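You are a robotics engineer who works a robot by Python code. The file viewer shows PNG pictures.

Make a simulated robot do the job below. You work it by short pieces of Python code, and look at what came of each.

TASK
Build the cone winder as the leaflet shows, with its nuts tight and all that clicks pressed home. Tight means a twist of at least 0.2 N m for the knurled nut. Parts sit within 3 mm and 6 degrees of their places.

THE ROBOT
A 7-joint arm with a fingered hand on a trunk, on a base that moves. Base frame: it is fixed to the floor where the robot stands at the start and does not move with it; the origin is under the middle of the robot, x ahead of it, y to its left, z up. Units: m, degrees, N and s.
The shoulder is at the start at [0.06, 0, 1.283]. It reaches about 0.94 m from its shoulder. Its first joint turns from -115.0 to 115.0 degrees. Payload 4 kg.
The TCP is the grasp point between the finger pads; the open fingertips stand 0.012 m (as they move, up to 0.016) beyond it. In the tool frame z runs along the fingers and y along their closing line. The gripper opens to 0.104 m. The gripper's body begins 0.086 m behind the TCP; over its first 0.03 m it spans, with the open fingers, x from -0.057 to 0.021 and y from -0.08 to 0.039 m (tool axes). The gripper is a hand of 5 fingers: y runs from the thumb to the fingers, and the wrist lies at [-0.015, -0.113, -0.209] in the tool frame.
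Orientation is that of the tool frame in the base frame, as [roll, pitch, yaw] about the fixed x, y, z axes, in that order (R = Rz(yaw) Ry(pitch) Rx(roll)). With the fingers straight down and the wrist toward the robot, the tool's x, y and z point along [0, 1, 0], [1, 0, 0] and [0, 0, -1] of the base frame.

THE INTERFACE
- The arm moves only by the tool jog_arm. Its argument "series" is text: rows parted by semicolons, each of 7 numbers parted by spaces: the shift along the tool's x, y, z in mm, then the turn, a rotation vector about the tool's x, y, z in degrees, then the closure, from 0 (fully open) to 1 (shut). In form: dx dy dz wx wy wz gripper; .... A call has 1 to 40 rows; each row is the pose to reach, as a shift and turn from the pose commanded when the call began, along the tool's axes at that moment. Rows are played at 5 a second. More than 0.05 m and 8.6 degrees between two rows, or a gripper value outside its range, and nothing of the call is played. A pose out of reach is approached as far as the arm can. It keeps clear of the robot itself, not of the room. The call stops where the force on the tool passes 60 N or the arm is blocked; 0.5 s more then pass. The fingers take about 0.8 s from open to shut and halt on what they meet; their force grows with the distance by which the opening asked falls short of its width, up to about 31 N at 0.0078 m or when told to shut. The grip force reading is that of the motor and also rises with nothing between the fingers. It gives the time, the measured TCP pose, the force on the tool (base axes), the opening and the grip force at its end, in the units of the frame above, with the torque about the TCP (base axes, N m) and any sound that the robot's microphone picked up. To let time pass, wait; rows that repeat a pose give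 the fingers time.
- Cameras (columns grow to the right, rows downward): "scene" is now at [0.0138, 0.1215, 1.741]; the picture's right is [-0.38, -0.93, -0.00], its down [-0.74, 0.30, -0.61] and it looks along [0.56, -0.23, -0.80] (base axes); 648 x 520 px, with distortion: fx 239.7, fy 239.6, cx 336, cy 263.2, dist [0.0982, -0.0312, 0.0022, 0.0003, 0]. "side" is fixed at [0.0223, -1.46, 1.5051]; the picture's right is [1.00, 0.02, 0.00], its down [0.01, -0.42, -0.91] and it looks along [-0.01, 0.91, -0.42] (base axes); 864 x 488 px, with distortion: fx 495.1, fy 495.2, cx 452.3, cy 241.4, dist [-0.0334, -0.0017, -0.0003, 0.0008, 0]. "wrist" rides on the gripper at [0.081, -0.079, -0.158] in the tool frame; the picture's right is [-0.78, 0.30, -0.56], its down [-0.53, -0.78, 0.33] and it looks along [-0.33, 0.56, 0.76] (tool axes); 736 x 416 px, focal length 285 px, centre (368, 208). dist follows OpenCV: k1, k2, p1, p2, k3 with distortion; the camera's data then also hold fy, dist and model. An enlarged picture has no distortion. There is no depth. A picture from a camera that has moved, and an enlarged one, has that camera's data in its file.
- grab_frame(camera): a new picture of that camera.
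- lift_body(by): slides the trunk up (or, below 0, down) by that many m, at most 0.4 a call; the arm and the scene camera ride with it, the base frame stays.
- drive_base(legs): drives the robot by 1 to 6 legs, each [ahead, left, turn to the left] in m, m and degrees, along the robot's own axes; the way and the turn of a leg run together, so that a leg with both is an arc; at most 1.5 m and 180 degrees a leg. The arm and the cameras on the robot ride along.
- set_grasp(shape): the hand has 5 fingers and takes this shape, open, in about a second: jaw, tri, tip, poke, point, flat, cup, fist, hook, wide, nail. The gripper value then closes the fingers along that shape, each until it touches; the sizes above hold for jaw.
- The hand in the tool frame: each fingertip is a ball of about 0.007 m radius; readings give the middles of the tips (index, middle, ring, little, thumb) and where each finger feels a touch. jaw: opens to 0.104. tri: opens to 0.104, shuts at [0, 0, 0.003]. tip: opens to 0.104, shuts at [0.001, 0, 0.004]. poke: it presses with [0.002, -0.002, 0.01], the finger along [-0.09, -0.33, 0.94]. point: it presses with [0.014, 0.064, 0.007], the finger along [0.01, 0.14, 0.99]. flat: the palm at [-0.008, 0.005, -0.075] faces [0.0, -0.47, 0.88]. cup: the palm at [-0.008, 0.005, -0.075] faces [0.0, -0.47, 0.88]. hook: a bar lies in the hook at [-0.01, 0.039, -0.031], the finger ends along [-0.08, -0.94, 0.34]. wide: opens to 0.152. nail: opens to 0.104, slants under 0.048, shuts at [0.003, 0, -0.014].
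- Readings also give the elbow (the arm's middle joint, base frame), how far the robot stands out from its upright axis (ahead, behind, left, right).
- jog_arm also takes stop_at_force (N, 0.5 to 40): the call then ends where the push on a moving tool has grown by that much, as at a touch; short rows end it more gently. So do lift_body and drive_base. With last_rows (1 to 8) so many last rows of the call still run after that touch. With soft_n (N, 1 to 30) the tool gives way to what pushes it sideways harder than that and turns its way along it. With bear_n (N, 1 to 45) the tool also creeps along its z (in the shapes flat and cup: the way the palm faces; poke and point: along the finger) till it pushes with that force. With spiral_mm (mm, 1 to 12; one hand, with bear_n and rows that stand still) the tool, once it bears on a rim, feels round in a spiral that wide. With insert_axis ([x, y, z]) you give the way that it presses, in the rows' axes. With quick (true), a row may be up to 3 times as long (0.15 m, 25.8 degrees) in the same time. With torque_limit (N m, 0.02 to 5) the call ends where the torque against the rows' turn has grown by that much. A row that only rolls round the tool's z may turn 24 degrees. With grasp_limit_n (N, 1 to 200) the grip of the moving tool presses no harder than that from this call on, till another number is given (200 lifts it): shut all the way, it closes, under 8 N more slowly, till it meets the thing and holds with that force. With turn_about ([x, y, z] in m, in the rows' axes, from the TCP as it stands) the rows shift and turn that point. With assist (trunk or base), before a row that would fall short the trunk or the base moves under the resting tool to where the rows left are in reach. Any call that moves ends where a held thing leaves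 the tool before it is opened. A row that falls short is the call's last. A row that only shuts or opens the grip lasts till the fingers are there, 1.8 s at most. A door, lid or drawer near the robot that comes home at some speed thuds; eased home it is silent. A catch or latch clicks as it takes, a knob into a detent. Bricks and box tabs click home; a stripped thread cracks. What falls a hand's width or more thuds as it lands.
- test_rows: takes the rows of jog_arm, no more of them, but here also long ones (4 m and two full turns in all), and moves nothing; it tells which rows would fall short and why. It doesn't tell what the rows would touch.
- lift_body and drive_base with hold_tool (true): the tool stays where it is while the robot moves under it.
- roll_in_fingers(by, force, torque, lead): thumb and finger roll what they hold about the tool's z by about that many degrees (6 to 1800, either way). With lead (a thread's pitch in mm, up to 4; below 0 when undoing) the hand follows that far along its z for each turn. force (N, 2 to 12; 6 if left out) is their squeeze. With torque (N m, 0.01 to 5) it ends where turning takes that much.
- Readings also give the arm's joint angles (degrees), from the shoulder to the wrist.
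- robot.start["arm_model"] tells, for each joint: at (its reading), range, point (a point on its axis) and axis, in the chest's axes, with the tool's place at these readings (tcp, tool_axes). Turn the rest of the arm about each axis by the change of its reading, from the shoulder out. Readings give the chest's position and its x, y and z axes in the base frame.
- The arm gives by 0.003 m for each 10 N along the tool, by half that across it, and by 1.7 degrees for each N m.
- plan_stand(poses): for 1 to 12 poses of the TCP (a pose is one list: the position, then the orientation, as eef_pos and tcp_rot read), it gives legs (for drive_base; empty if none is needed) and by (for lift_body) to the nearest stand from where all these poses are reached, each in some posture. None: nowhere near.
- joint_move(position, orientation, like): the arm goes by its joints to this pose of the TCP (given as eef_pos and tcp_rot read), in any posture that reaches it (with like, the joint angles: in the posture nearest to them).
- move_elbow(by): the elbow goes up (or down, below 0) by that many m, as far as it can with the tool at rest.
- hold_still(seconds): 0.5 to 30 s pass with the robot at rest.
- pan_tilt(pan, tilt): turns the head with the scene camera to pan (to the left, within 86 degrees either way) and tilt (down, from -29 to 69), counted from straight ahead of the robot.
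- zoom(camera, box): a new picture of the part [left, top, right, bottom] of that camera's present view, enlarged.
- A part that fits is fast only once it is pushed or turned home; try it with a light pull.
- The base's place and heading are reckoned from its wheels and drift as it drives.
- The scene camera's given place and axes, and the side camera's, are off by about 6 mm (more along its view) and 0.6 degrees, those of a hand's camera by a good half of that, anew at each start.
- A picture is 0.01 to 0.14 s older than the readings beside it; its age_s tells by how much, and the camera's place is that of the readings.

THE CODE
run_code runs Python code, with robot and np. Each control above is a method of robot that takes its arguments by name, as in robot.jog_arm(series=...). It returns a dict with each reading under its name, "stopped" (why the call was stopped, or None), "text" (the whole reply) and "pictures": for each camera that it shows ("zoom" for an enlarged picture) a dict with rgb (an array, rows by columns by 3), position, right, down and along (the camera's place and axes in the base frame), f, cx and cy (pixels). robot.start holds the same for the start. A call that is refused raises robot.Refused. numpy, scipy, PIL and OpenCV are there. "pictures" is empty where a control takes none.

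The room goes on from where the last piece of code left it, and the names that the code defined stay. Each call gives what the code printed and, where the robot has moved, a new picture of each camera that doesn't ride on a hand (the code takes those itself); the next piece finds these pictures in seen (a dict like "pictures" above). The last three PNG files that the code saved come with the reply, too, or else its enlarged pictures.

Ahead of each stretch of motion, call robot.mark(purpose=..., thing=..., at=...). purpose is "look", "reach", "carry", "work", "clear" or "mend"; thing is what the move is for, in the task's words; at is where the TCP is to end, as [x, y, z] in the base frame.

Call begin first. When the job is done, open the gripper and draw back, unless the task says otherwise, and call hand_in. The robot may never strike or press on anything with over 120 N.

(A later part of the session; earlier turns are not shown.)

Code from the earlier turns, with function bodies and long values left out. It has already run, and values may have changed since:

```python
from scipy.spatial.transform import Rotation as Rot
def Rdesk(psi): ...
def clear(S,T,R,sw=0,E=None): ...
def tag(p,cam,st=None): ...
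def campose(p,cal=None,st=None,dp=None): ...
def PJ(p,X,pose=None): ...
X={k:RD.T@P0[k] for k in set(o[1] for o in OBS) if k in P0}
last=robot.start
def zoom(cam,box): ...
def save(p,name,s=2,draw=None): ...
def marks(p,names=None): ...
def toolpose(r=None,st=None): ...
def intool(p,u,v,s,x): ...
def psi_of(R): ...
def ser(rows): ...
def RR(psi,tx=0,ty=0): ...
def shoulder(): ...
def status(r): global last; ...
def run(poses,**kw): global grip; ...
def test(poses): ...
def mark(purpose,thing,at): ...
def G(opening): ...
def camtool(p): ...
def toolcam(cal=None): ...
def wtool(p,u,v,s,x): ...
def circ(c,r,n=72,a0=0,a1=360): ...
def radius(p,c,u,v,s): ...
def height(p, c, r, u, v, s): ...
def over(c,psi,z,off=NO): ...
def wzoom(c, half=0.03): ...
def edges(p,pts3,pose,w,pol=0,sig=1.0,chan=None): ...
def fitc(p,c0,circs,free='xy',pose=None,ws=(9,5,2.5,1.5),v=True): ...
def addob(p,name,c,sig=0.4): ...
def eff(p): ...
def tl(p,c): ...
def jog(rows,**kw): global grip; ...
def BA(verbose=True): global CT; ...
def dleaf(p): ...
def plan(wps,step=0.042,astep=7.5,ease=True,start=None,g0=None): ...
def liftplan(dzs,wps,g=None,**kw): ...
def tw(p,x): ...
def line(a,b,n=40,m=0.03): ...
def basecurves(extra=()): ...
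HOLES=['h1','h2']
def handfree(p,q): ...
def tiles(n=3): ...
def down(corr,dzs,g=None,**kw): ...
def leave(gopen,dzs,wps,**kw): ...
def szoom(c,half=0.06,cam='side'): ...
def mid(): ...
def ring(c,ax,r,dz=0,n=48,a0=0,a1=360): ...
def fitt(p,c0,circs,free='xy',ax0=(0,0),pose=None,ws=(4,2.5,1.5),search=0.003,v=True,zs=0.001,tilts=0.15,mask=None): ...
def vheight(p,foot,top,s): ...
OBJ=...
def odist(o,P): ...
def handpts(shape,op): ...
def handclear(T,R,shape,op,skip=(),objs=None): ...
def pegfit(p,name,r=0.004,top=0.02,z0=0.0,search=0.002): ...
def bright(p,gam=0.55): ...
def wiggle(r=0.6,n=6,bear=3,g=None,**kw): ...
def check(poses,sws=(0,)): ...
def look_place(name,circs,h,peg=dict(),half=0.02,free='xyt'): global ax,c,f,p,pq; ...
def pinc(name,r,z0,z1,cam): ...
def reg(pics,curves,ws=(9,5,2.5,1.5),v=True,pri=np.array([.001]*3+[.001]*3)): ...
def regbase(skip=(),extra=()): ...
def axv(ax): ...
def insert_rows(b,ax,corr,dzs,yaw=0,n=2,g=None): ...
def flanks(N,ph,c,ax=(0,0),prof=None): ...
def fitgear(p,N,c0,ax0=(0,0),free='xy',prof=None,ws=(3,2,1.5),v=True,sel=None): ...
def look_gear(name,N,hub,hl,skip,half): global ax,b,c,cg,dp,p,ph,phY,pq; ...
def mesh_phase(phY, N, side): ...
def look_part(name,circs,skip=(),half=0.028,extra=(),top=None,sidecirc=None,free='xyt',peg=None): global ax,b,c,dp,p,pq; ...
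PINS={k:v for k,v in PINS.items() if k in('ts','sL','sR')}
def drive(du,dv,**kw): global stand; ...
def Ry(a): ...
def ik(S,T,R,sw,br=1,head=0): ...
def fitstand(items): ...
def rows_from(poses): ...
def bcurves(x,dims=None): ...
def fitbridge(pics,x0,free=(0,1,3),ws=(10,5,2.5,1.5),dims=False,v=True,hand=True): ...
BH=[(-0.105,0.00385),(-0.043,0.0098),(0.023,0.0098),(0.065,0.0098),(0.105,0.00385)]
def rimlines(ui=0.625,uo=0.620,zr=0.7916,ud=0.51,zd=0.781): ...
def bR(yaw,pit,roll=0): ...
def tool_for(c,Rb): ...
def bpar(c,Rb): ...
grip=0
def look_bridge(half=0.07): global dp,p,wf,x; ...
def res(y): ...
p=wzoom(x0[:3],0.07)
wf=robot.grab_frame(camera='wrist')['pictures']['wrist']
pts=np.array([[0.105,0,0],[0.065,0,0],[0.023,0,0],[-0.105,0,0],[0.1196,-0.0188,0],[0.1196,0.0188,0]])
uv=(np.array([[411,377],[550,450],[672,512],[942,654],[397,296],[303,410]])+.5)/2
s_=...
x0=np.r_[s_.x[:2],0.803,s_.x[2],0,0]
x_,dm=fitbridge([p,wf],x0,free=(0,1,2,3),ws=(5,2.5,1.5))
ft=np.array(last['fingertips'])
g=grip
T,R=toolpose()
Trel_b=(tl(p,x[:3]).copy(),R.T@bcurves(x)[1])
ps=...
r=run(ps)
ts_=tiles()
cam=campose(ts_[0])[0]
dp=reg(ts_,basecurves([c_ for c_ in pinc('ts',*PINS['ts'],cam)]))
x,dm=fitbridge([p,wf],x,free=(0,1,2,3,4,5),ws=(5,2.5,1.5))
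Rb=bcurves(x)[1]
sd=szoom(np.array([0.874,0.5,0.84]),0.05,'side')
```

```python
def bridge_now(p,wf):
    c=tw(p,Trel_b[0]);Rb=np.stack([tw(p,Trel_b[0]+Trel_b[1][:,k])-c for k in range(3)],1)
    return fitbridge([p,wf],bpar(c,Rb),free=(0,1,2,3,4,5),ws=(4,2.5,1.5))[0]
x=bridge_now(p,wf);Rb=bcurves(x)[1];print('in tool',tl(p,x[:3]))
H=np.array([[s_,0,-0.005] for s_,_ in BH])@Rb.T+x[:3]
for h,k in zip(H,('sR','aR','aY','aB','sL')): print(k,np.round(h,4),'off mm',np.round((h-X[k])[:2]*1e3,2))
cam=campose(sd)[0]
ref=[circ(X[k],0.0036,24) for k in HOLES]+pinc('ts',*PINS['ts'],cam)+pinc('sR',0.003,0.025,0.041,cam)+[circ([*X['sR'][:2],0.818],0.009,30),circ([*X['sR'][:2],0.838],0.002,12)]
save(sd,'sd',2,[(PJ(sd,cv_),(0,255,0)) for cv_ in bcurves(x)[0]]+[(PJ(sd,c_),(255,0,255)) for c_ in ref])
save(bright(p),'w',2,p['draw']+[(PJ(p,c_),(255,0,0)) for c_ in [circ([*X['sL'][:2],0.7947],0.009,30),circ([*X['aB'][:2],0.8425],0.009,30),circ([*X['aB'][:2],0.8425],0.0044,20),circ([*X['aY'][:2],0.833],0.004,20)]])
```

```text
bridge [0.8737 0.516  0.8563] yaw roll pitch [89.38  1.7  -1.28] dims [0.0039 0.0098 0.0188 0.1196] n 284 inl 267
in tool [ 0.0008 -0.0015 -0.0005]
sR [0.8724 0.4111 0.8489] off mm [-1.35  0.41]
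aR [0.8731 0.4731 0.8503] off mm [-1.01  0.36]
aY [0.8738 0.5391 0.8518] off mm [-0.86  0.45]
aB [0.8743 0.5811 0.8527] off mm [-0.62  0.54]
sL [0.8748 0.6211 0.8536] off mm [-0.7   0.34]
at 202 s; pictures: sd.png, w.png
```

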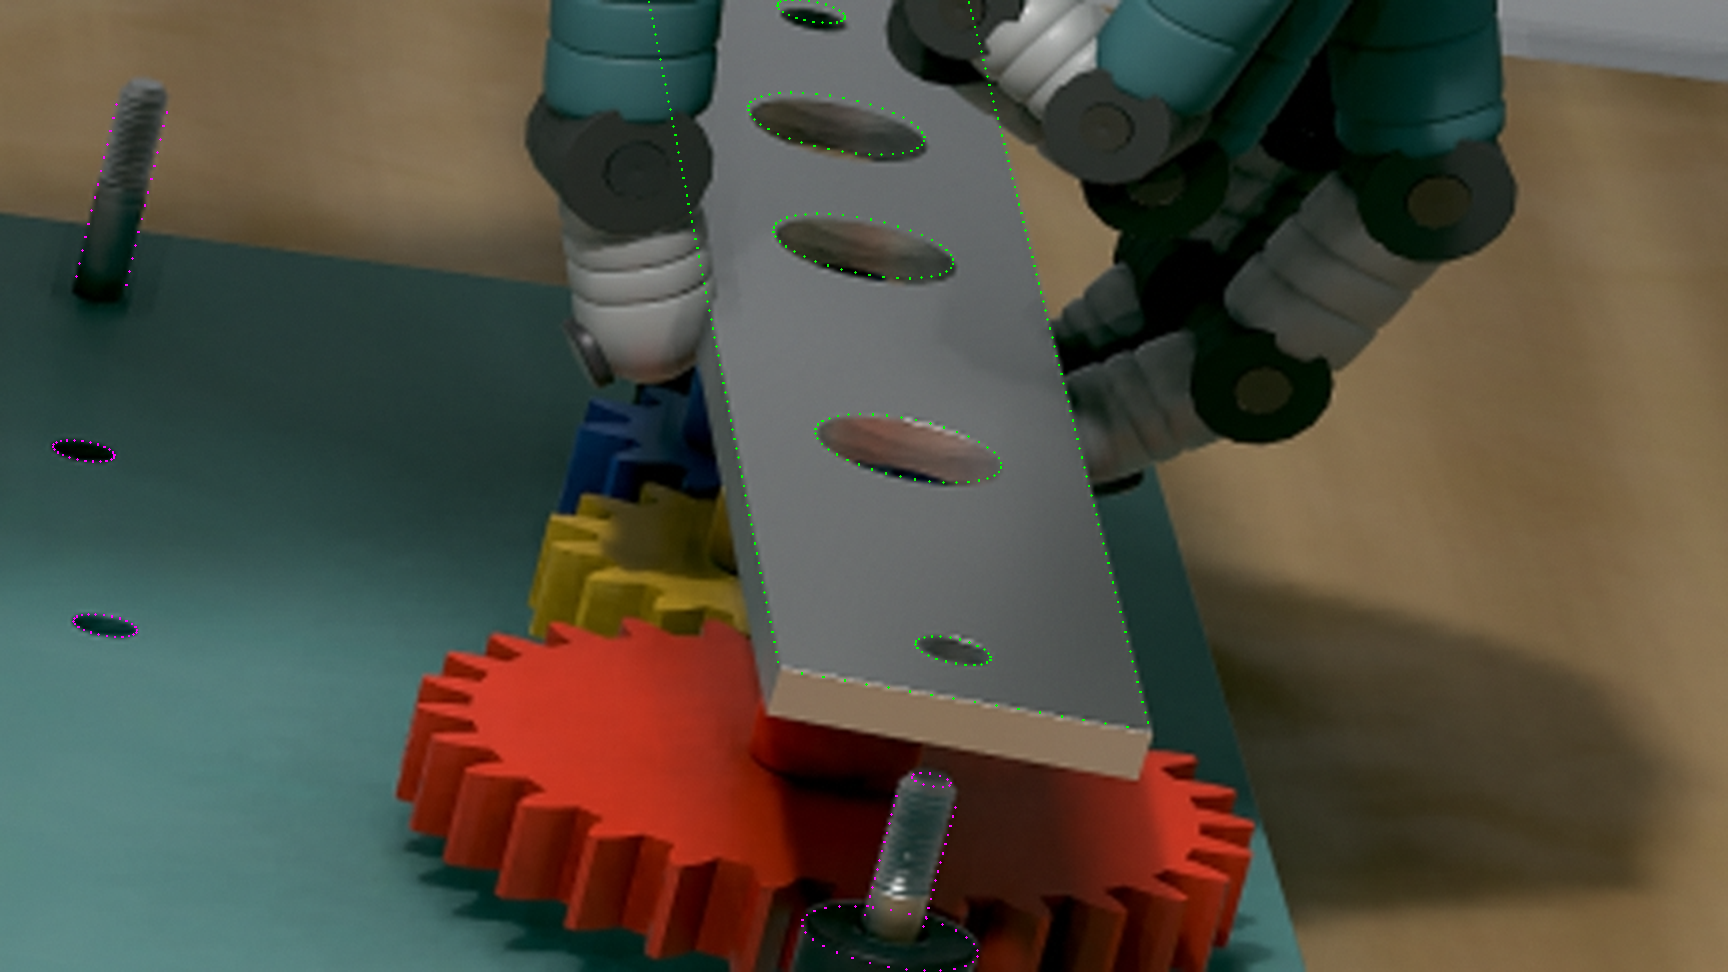

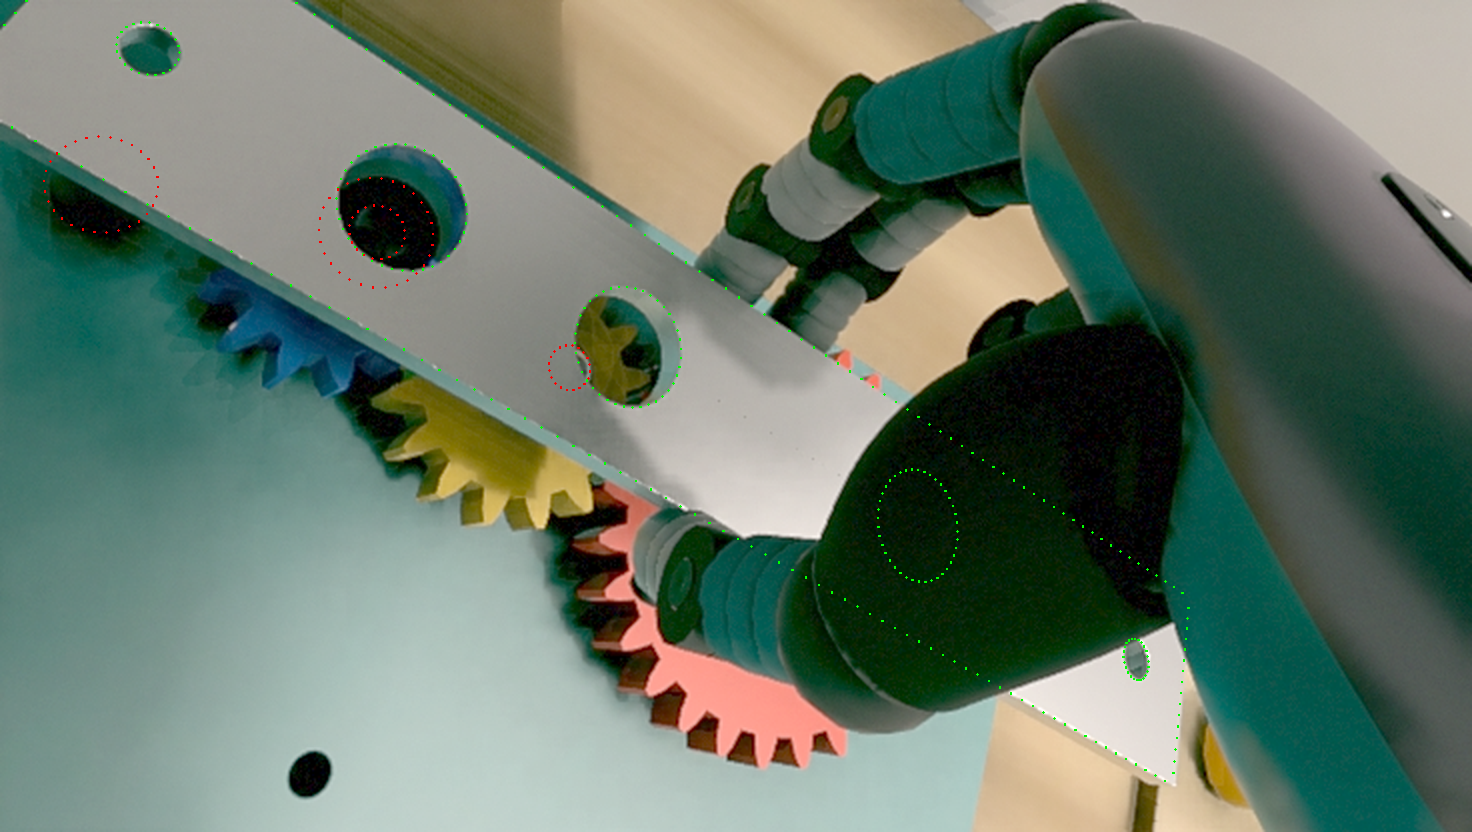

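```python
s2=szoom(np.array([0.74,0.5,1.045]),0.08,'side');save(s2,'s2',1.3)
T,R=toolpose()
def rows_about(b,w,corr,dzs,n=2):
    rows=[];bl=R@tl(p,b)
    for i,dz in enumerate(dzs):
        s=min(1,(i+1)/n);Q=Rot.from_rotvec(np.radians(w)*s)
        d=bl-Q.apply(bl)+np.array([corr[0]*s,corr[1]*s,-dz/1000]);rows.append(np.r_[R.T@d*1000,np.degrees(R.T@Q.as_rotvec()),grip])
    return rows
r=jog(rows_about(H.mean(0),np.array([-1.15,0,0.18]),(0.0009,-0.0004),[2.5,5,8,11,14,17,20]),stop_at_force=3)
p=wzoom(np.array([0.874,0.53,0.836]),0.07);wf=robot.grab_frame(camera='wrist')['pictures']['wrist'];tag(wf,'wrist')
x=bridge_now(p,wf);print(tl(p,x[:3]));save(bright(p),'w',2,p['draw'])
sd=szoom(np.array([0.874,0.5,0.84]),0.05,'side');save(sd,'sd',1.5)
```

```text
t204.3 stop=None TCP [0.8753 0.5147 0.8362] psi -0.2 tilt [ 2.1 -1.1] F [-0.1 -0.4 -1.1] tq [-0.02, 0.03, 0.01] open 0.0302 gf 6.9
   q [-3.0, 88.2, 37.9, 66.8, 65.4, -37.5, -81.7] elbow [0.635 0.298 1.299] chest z 1.2887 L 0.584 leaf 0.015 shelf 0.106 cam 0.092 tips [0.0089, 0.0231, 0.0038] [0.0, -0.0261, 0.0033]
    {'touch': [[0.0095, 0.0182, 0.0044], [-0.009, 0.0185, 0.005], None, None, [0.0005, -0.0196, 0.003]], "joints allow a turn about the tool's z of": [70.0, -30.0]}
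bridge [0.8747 0.5165 0.8367] yaw roll pitch [89.58  0.93  1.12] dims [0.0039 0.0098 0.0188 0.1196] n 272 inl 258
[ 0.0012 -0.0017 -0.0009]
at 204 s; pictures: scene, side, s2.png, w.png, sd.png
```

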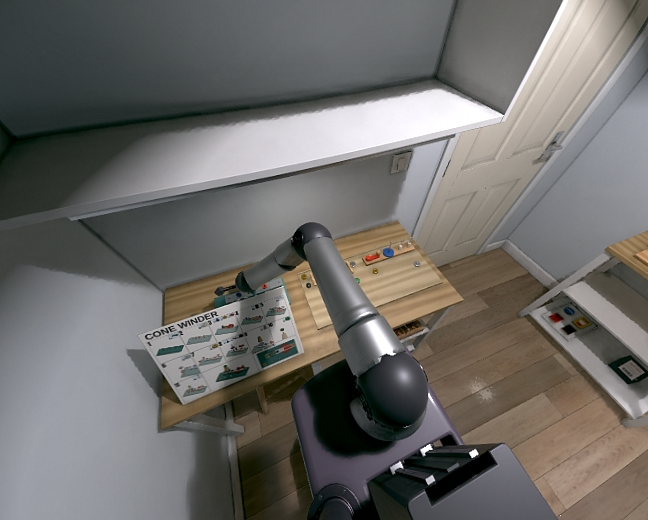

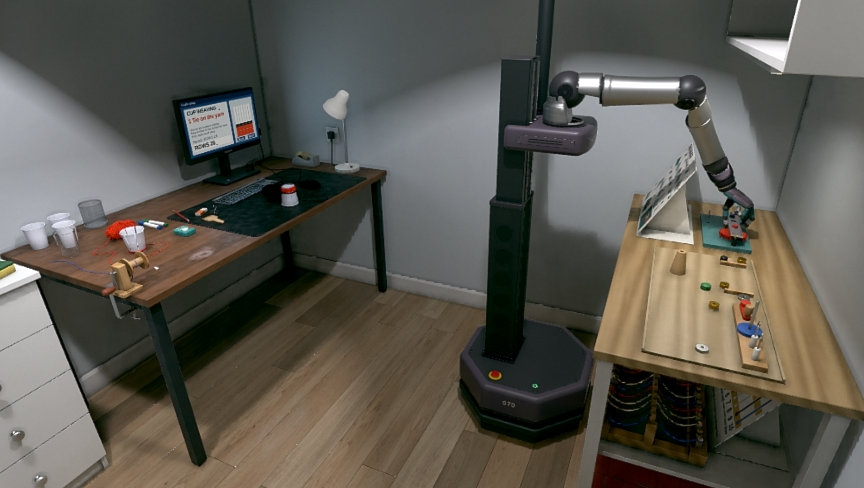

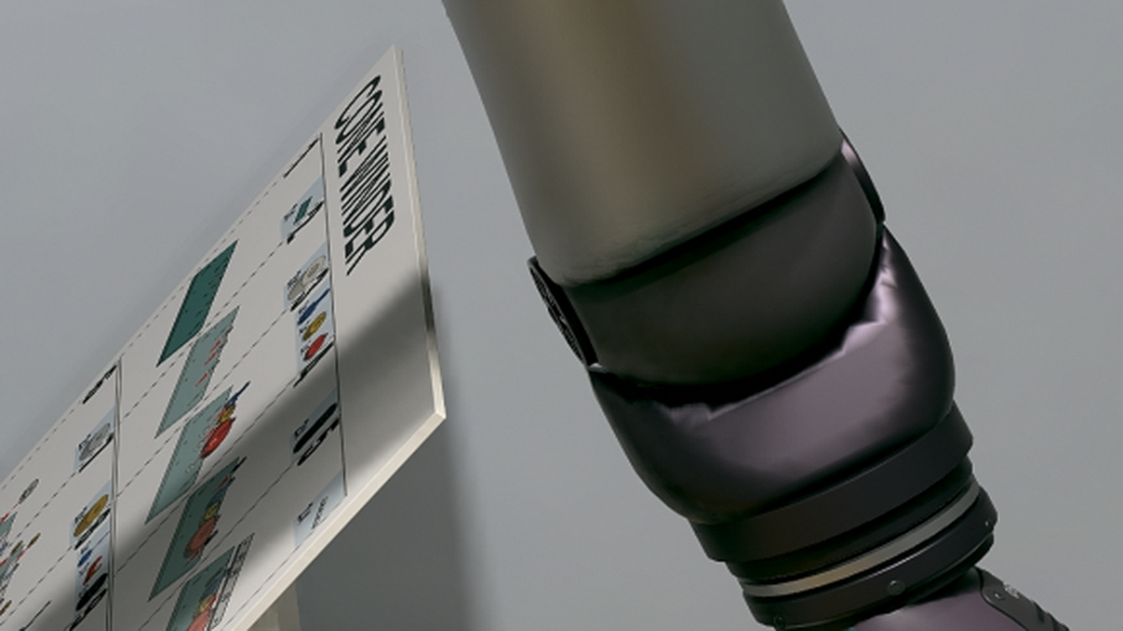

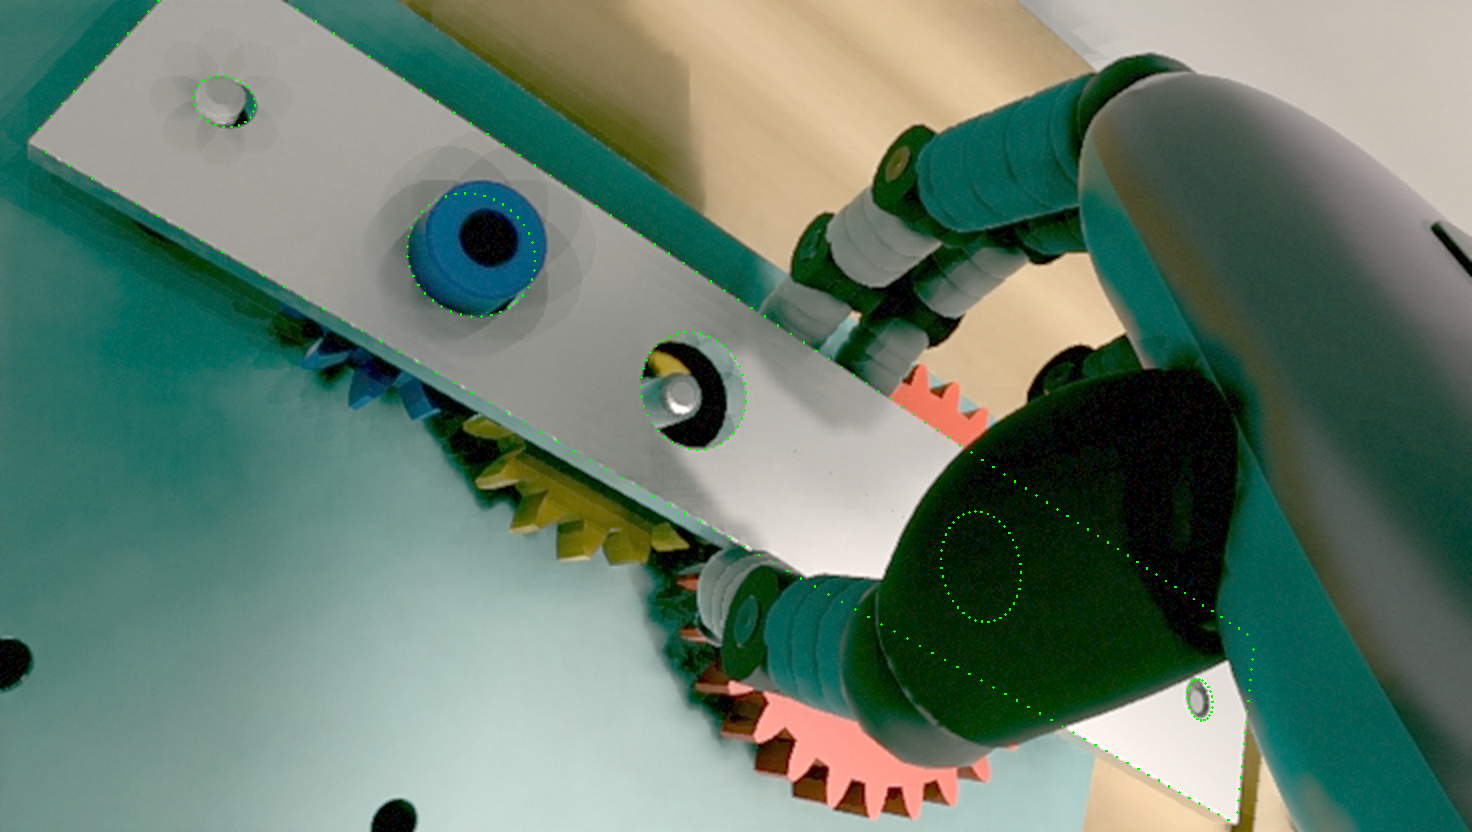

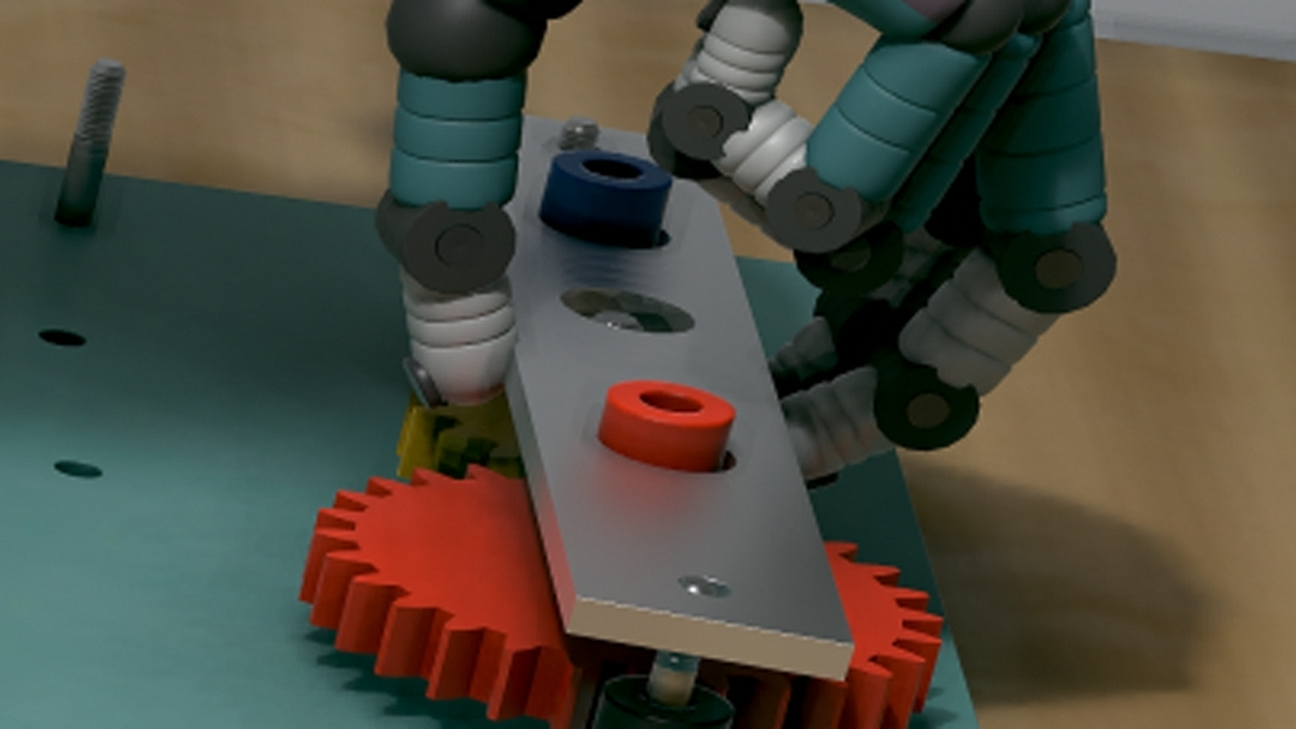

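```python
r=down((0,0),[3,5.5,7.5],stop_at_force=3)
mark('clear','bridge',(0.875,0.45,0.89))
T,R=toolpose()
r=jog([[0,0,0,0,0,0,G(0.044)],[0,0,0,0,0,0,G(0.05)]])
sd=szoom(np.array([0.874,0.5,0.83]),0.05,'side');save(sd,'sd',1.5)
p=wzoom(np.array([0.874,0.53,0.823]),0.07);save(bright(p),'w',1.5)
OBJ['bridge']=('box',0.855,0.8935,0.396,0.6355,0.823)
```

```text
t205.3 stop=None TCP [0.8764 0.5136 0.8297] psi -0.1 tilt [ 2.1 -1.1] F [ 0.4 -0.4 -2.2] tq [0.02, 0.0, -0.04] open 0.0301 gf 7.2
   q [-3.3, 89.0, 37.7, 66.0, 64.9, -37.2, -81.3] elbow [0.635 0.3   1.294] chest z 1.2887 L 0.587 leaf 0.013 shelf 0.110 cam 0.096 tips [0.0089, 0.0231, 0.0038] [0.0, -0.0261, 0.0033]
    {'touch': [[0.0095, 0.0184, 0.0036], [-0.0089, 0.0177, 0.0052], None, None, [-0.0001, -0.0198, 0.0041]], "joints allow a turn about the tool's z of": [70.0, -30.0]}
t207.0 stop=None TCP [0.8761 0.5145 0.8293] psi -0.2 tilt [ 2.1 -1.1] F [-0.3 -0.  -0.3] tq [0.01, 0.02, -0.01] open 0.0493 gf 0.1
   q [-3.4, 89.2, 37.6, 65.7, 65.0, -37.1, -81.5] elbow [0.633 0.3   1.293] chest z 1.2887 L 0.587 leaf 0.013 shelf 0.112 cam 0.096 tips [0.009, 0.0315, 0.0033] [-0.0003, -0.0332, 0.0026]
    {'mean force': [0.12, 0.45, -0.26], "joints allow a turn about the tool's z of": [70.0, -30.0]}
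at 207 s; pictures: scene, side, sd.png, w.png
```

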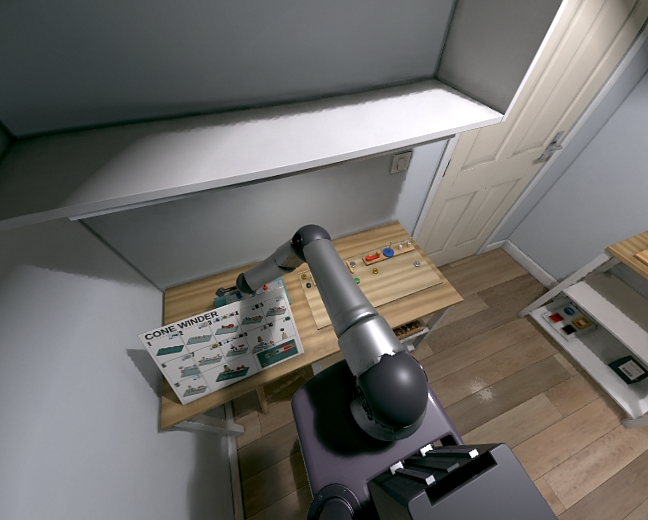

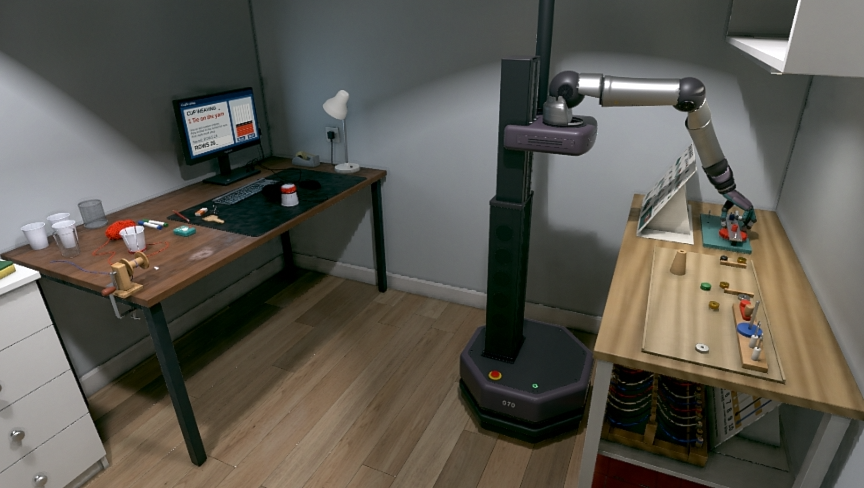

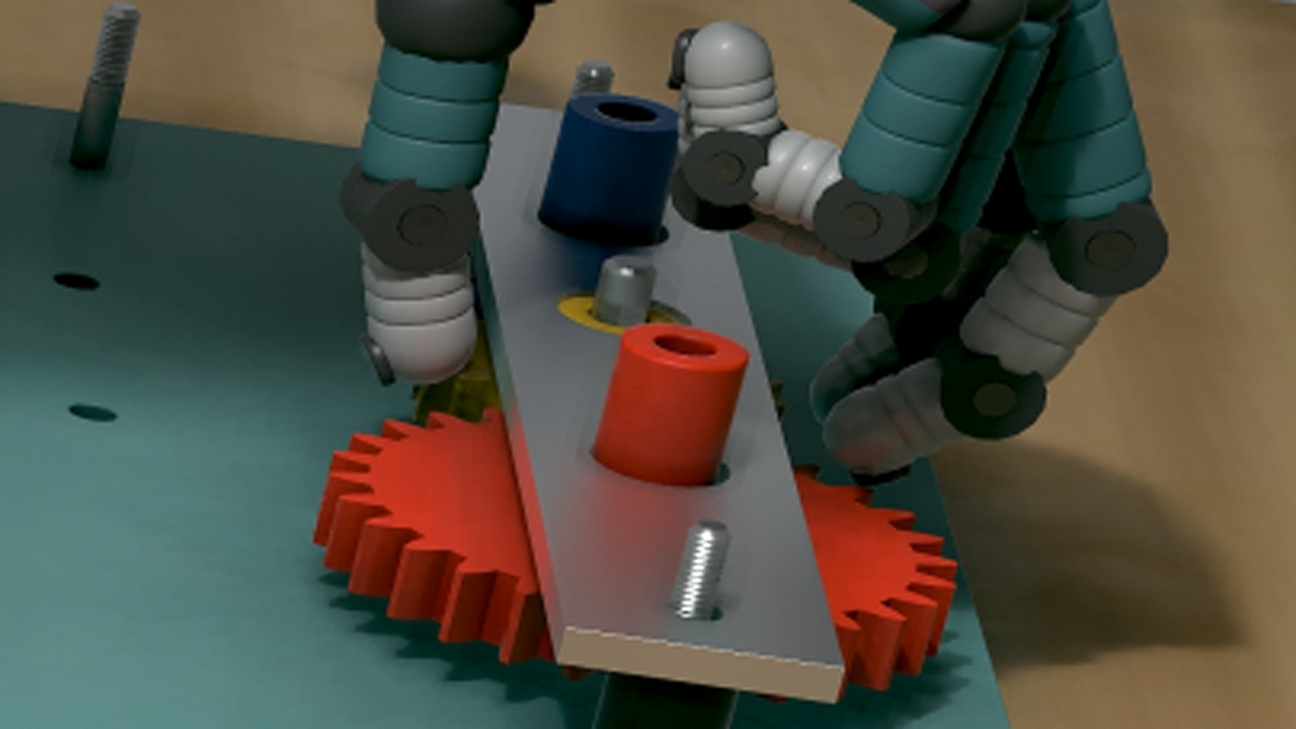

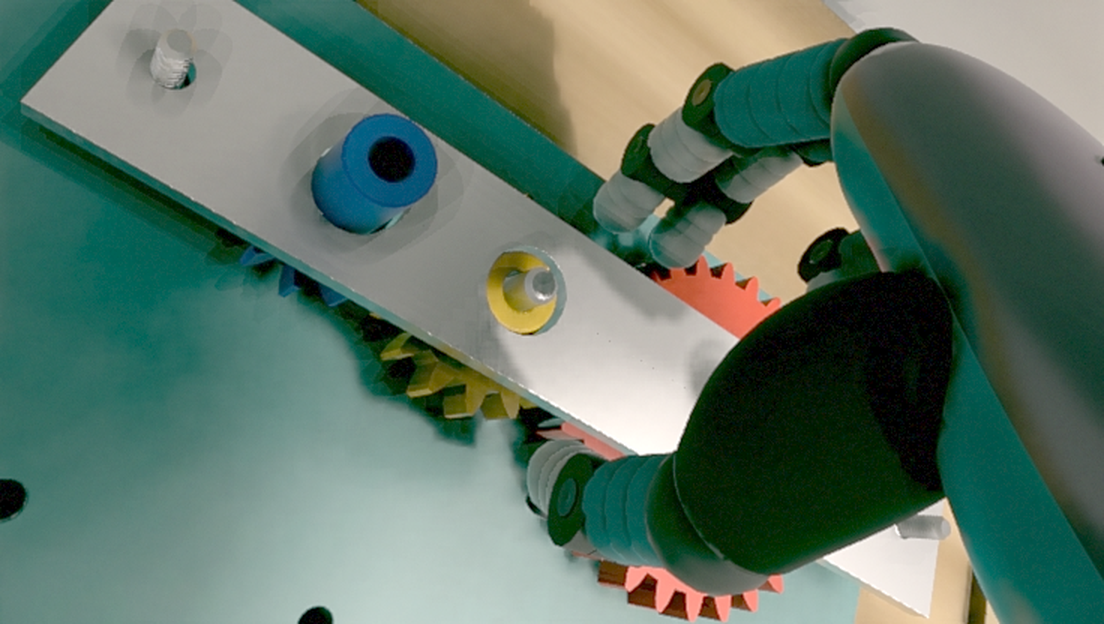

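```python
d1=X['disc1']
for psi in(-10,-5,0,5,10,15):
    t=over(d1,psi,0.7822);print(psi,handclear(t[:3],Rdesk(psi),'nail',0.042,skip=('disc1',)))
S=shoulder()
for psi in(85,90,95,100,105,110,120):
    for z in(0.792,0.825):
        t=over(X['ts'],psi,z);print(psi,z,[np.round(clear(S,np.array(t[:3]),Rdesk(psi),sw),3) for sw in(0,30)],handclear(t[:3],Rdesk(psi),'nail',0.036,skip=('ts',))[:2])
```

```text
-10 [(np.float64(1.2), 'bar2', 'thumb'), (np.float64(4.7), 'rim', 'index'), (np.float64(16.6), 'crankh', 'little')]
-5 [(np.float64(4.5), 'bar2', 'thumb'), (np.float64(4.5), 'rim', 'index'), (np.float64(17.2), 'rack', 'little')]
0 [(np.float64(4.5), 'rim', 'index'), (np.float64(7.6), 'bar2', 'thumb'), (np.float64(18.0), 'rack', 'little')]
5 [(np.float64(4.6), 'rim', 'index'), (np.float64(6.4), 'bar2', 'index'), (np.float64(19.1), 'rack', 'little')]
10 [(np.float64(3.9), 'bar2', 'index'), (np.float64(4.8), 'rim', 'index'), (np.float64(20.1), 'rack', 'little')]
15 [(np.float64(1.2), 'bar2', 'index'), (np.float64(5.2), 'rim', 'index'), (np.float64(20.7), 'rack', 'little')]
85 0.792 [array([0.658, 0.011, 0.167, 0.046]), array([0.658, 0.013, 0.164, 0.046])] [(np.float64(15.5), 'bridge', 'little'), (np.float64(32.2), 'sL', 'little')]
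85 0.825 [array([0.645, 0.033, 0.142, 0.029]), array([0.645, 0.035, 0.135, 0.029])] [(np.float64(39.3), 'bridge', 'little'), (np.float64(41.3), 'sL', 'little')]
90 0.792 [array([0.667, 0.014, 0.175, 0.052]), array([0.667, 0.015, 0.173, 0.052])] [(np.float64(18.7), 'bridge', 'little'), (np.float64(34.6), 'sL', 'little')]
90 0.825 [array([0.653, 0.037, 0.147, 0.036]), array([0.653, 0.039, 0.142, 0.036])] [(np.float64(41.0), 'bridge', 'little'), (np.float64(43.7), 'sL', 'little')]
95 0.792 [array([0.675, 0.015, 0.185, 0.059]), array([0.675, 0.016, 0.184, 0.059])] [(np.float64(22.2), 'bridge', 'little'), (np.float64(37.3), 'sL', 'little')]
95 0.825 [array([0.662, 0.04 , 0.154, 0.042]), array([0.662, 0.042, 0.151, 0.042])] [(np.float64(39.4), 'bridge', 'thumb'), (np.float64(46.4), 'sL', 'little')]
100 0.792 [array([0.684, 0.013, 0.199, 0.066]), array([0.684, 0.014, 0.198, 0.066])] [(np.float64(25.7), 'bridge', 'little'), (np.float64(38.0), 'gB', 'thumb')]
100 0.825 [array([0.671, 0.042, 0.164, 0.05 ]), array([0.671, 0.043, 0.161, 0.05 ])] [(np.float64(37.2), 'bridge', 'thumb'), (np.float64(48.8), 'sL', 'thumb')]
105 0.792 [array([0.693, 0.008, 0.22 , 0.074]), array([0.693, 0.008, 0.22 , 0.074])] [(np.float64(25.9), 'bridge', 'thumb'), (np.float64(34.9), 'gB', 'thumb')]
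105 0.825 [array([0.68 , 0.042, 0.176, 0.058]), array([0.68 , 0.042, 0.175, 0.058])] [(np.float64(34.6), 'bridge', 'thumb'), (np.float64(44.7), 'sL', 'thumb')]
110 0.792 [array([0.702,   nan,   nan,   nan]), array([0.702,   nan,   nan,   nan])] [(np.float64(21.9), 'bridge', 'thumb'), (np.float64(32.3), 'gB', 'thumb')]
110 0.825 [array([0.689, 0.038, 0.192, 0.066]), array([0.689, 0.038, 0.193, 0.066])] [(np.float64(31.6), 'bridge', 'thumb'), (np.float64(40.6), 'sL', 'thumb')]
120 0.792 [array([0.72,  nan,  nan,  nan]), array([0.72,  nan,  nan,  nan])] [(np.float64(14.3), 'bridge', 'thumb'), (np.float64(28.5), 'gB', 'thumb')]
120 0.825 [array([0.708,   nan,   nan,   nan]), array([0.708,   nan,   nan,   nan])] [(np.float64(26.1), 'bridge', 'thumb'), (np.float64(32.9), 'sL', 'thumb')]
at 207 s; pictures: none, as the robot has not moved
```

```python
t=over(d1,2,0.818)
ps=liftplan([0.012,0.032],[(0.876,0.49,0.882,0,G(0.05),1.5,-0.5),(0.874,0.33,0.885,1,G(0.06),0.5,0),(0.870,0.13,0.855,2,G(0.08)),(*t,G(0.09))])
check(ps,(0,30));r=test(ps)
mark('reach','grey disc',over(d1,2,0.782))
r=run(ps)
r=robot.set_grasp(shape='nail');grip=0;status(r)
p=wzoom(d1,0.03);c=fitt(p,d1,[(0.0145,0),(0.0035,0)],'xyr')[0];print(tl(p,c));save(p,'w',1.5,p['draw'])
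s=szoom(np.array([0.63,0.6,0.91]),0.17,'scene');save(s,'leaf',2.2)
sd=szoom(np.array([0.72,0.5,0.9]),0.14,'side');save(sd,'sd',1.5)
```

```text
sw 0 rows 15 Lmax 0.596  forearm-leaflet 0.018  shelf 0.071  cam 0.077
sw 30 rows 15 Lmax 0.596  forearm-leaflet 0.019  shelf 0.076  cam 0.077
test: every row is in reach
fingertips at the last pose, as now bent (base frame): [[0.858, -0.281, 0.812], [0.851, -0.298, 0.812], [0.809, -0.3, 0.872], [0.803, -0.31, 0.878], [0.793, -0.268, 0.813]]
t211.3 stop=None TCP [0.8691 0.0452 0.8169] psi 1.7 tilt [-0.1 -0. ] F [-0.4  0.6  0.4] tq [-0.02, 0.02, 0.01] open 0.0927 gf 0.0
   q [43.3, 87.9, 25.9, 64.0, 33.8, 3.0, -83.4] elbow [0.539 0.039 1.305] chest z 1.2909 L 0.596 leaf 0.329 shelf 0.178 cam 0.281 tips [0.0097, 0.0517, 0.0032] [-0.0002, -0.0534, 0.0028]
    {"joints allow a turn about the tool's z of": [120.0, -60.0]}
t212.2 stop=None TCP [0.8691 0.0452 0.8169] psi 1.7 tilt [-0.1 -0. ] F [0.5 0.3 0.8] tq [0.01, 0.01, -0.02] open 0.0969 gf 0.1
   q [43.3, 87.9, 25.9, 64.0, 33.8, 3.0, -83.4] elbow [0.539 0.039 1.305] chest z 1.2909 L 0.595 leaf 0.329 shelf 0.178 cam 0.281 tips [0.0002, 0.0579, 0.0023] [0.0001, -0.0592, 0.0018]
fit [0.8702 0.0459 0.7946] tilt [0. 0.] r [0.0147 0.0036] n 94 inl 84 moved [ 1.34 -0.95  0.  ]
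[0.0018 0.0013 0.0205]
at 215 s; pictures: scene, side, w.png, leaf.png, sd.png
```

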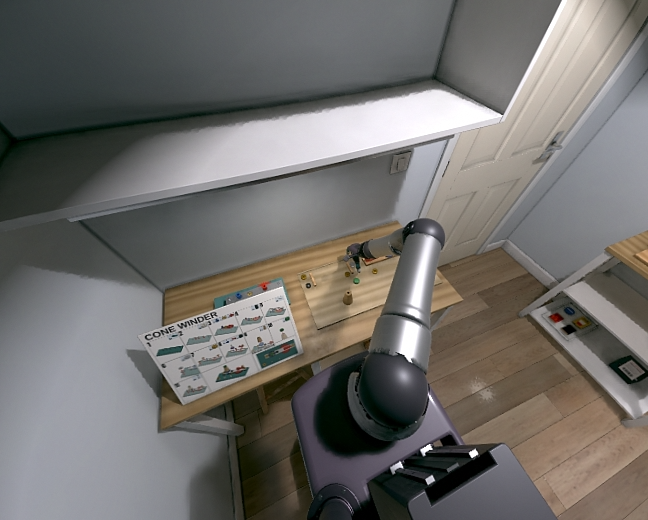

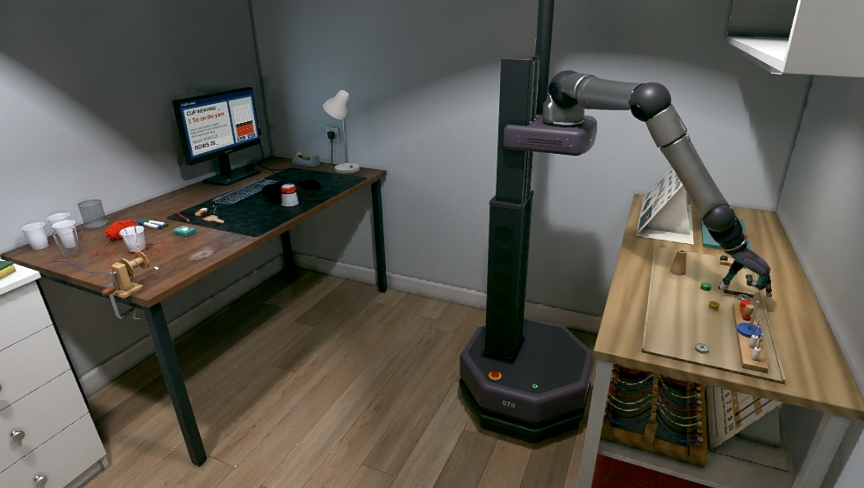

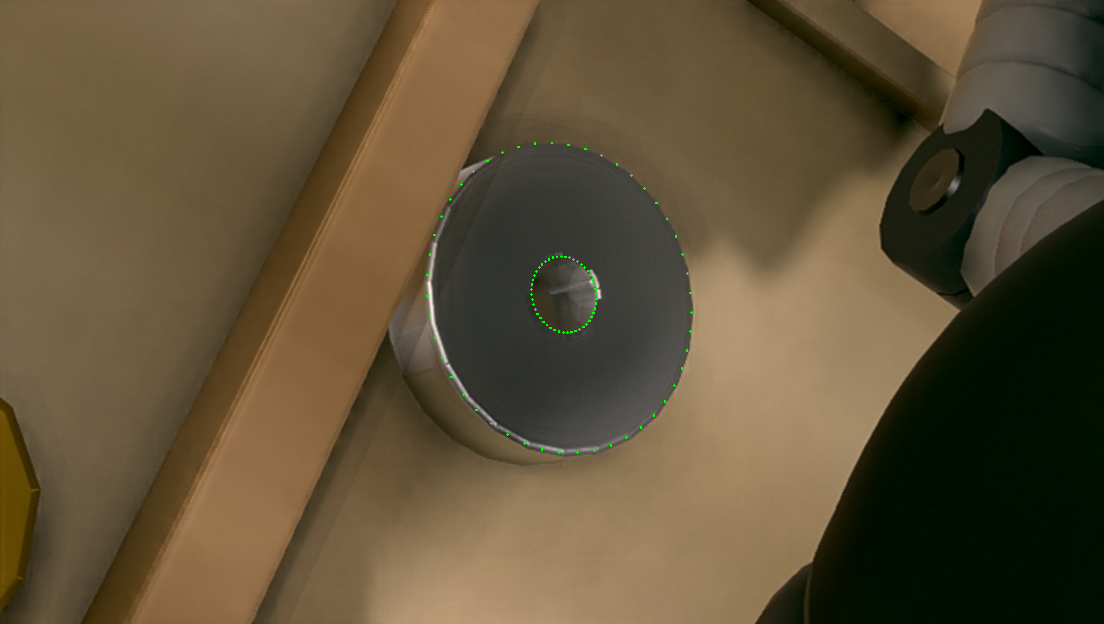

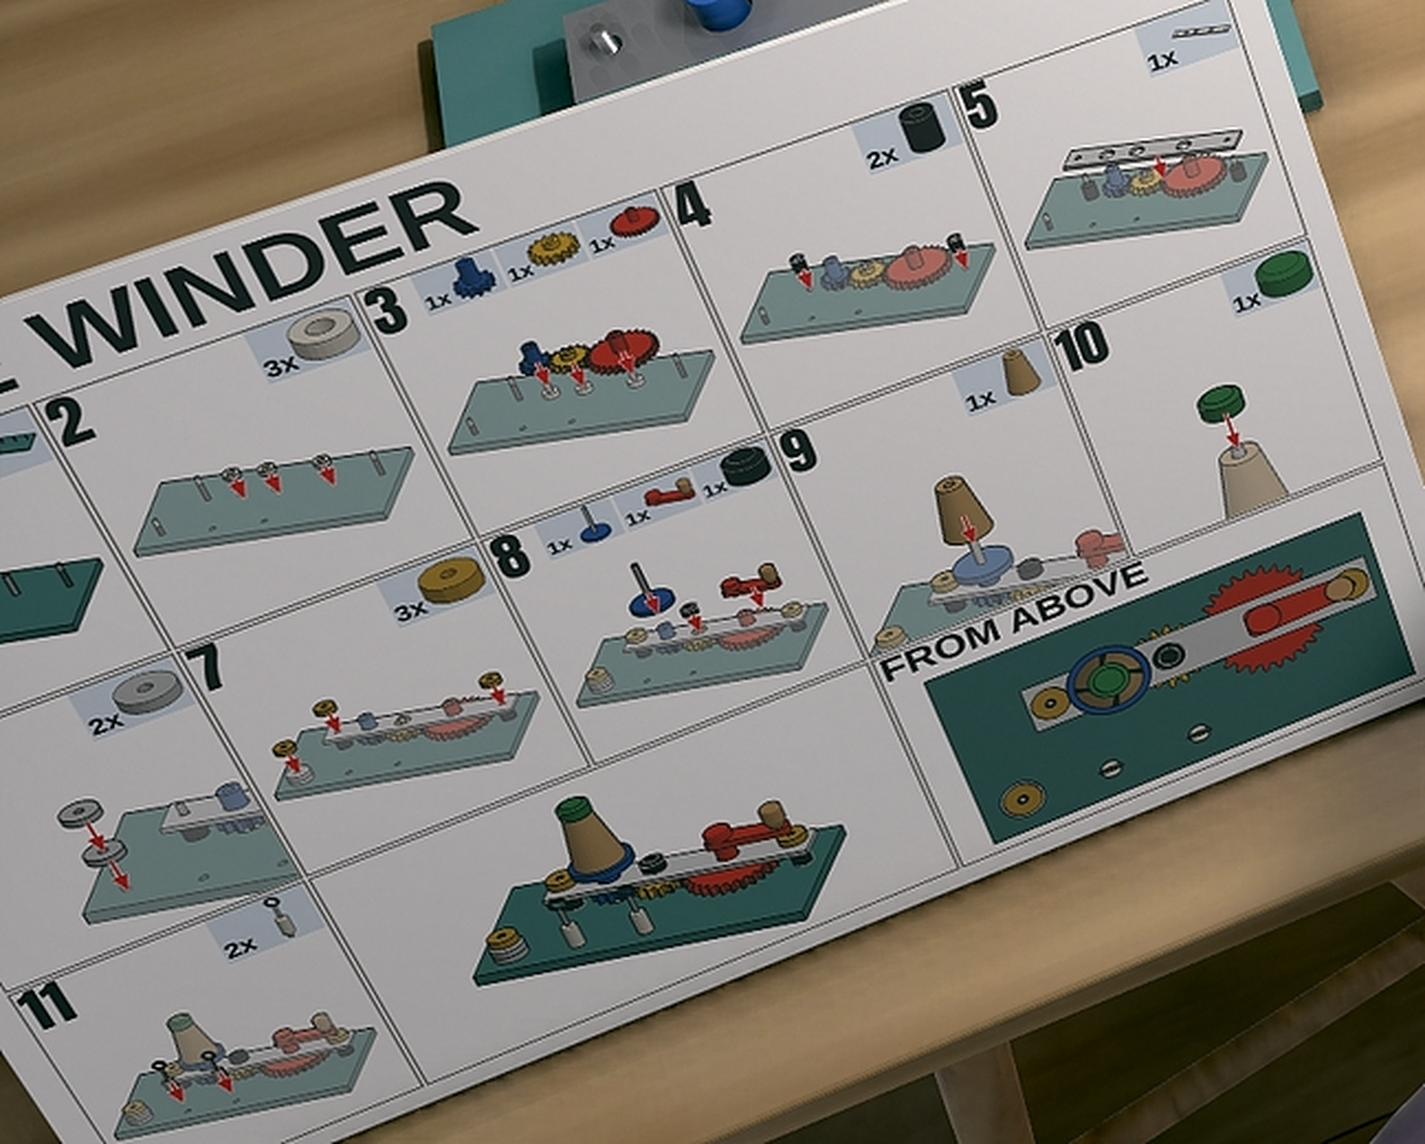

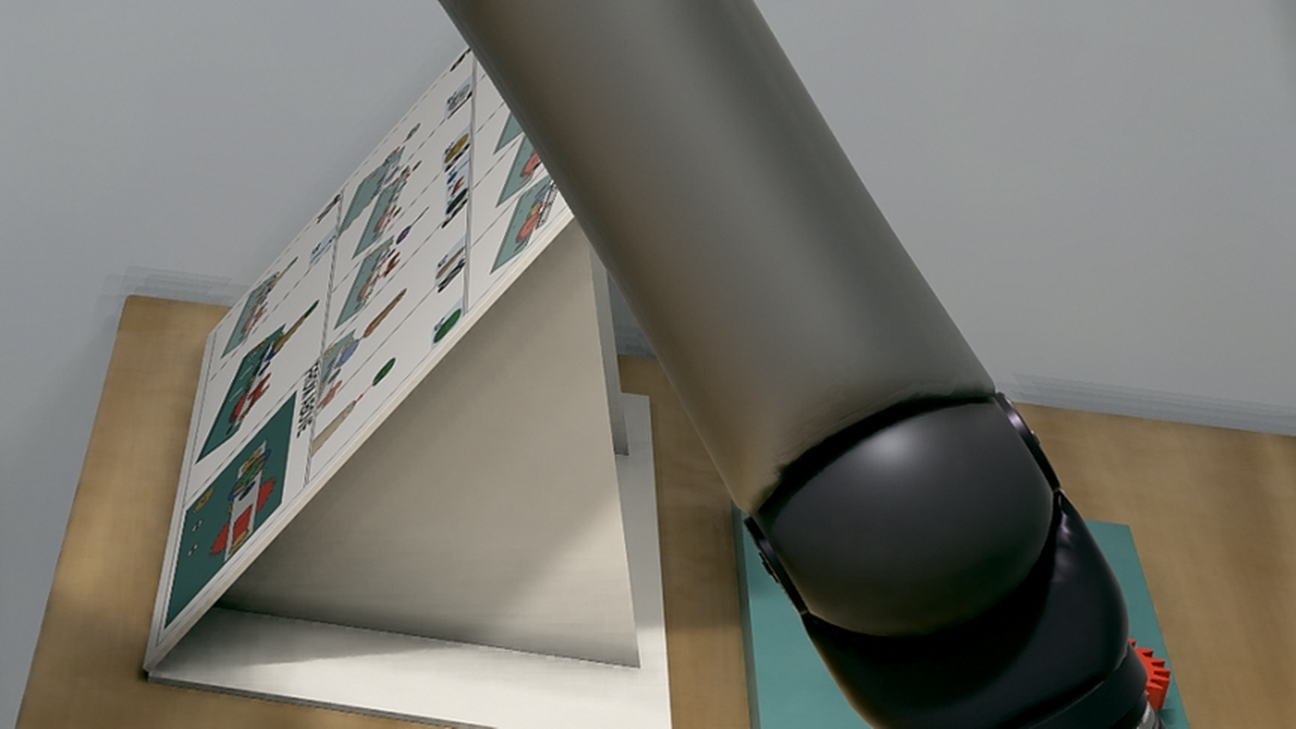

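```python
g=G(0.040)
r=jog([[0,1,2,0,0,0,G(0.07)],[0,2,5,0,0,0,g],[0,2.1,12,0,0,0,g],[0,2.1,21,0,0,0,g],[0,2.1,27,0,0,0,g]]);print(r['fingertips'])
p=wzoom(c,0.03);c=fitt(p,c,[(0.0147,0),(0.0036,0)],'xy')[0];print(tl(p,c),mid());save(p,'w',1.5,p['draw'])
sd=szoom(c,0.03,'side');save(sd,'sd',1.5)
```

```text
t218.6 stop=None TCP [0.8725 0.0462 0.7897] psi 1.7 tilt [-0.1 -0. ] F [ 0.4 -1.2 -0.3] tq [-0.02, -0.03, 0.02] open 0.0409 gf 0.0
   q [42.7, 92.3, 26.4, 59.4, 32.7, 3.4, -83.8] elbow [0.544 0.039 1.276] chest z 1.2909 L 0.610 leaf 0.327 shelf 0.192 cam 0.285 tips [0.0004, 0.027, -0.0142] [0.0007, -0.0267, -0.0149]
    {"joints allow a turn about the tool's z of": [110.0, -50.0]}
[[0.0004, 0.027, -0.0142], [-0.0089, -0.0041, -0.0471], [-0.0245, -0.0071, -0.0554], [-0.0356, -0.0091, -0.0624], [0.0007, -0.0267, -0.0149]]
fit [0.8699 0.0469 0.7946] tilt [0. 0.] r [0.0147 0.0036] n 93 inl 80 moved [-0.39  0.98  0.  ]
[ 0.0018 -0.0016 -0.0064] [ 0.0006  0.0001 -0.0146]
at 219 s; pictures: scene, side, w.png, sd.png
```

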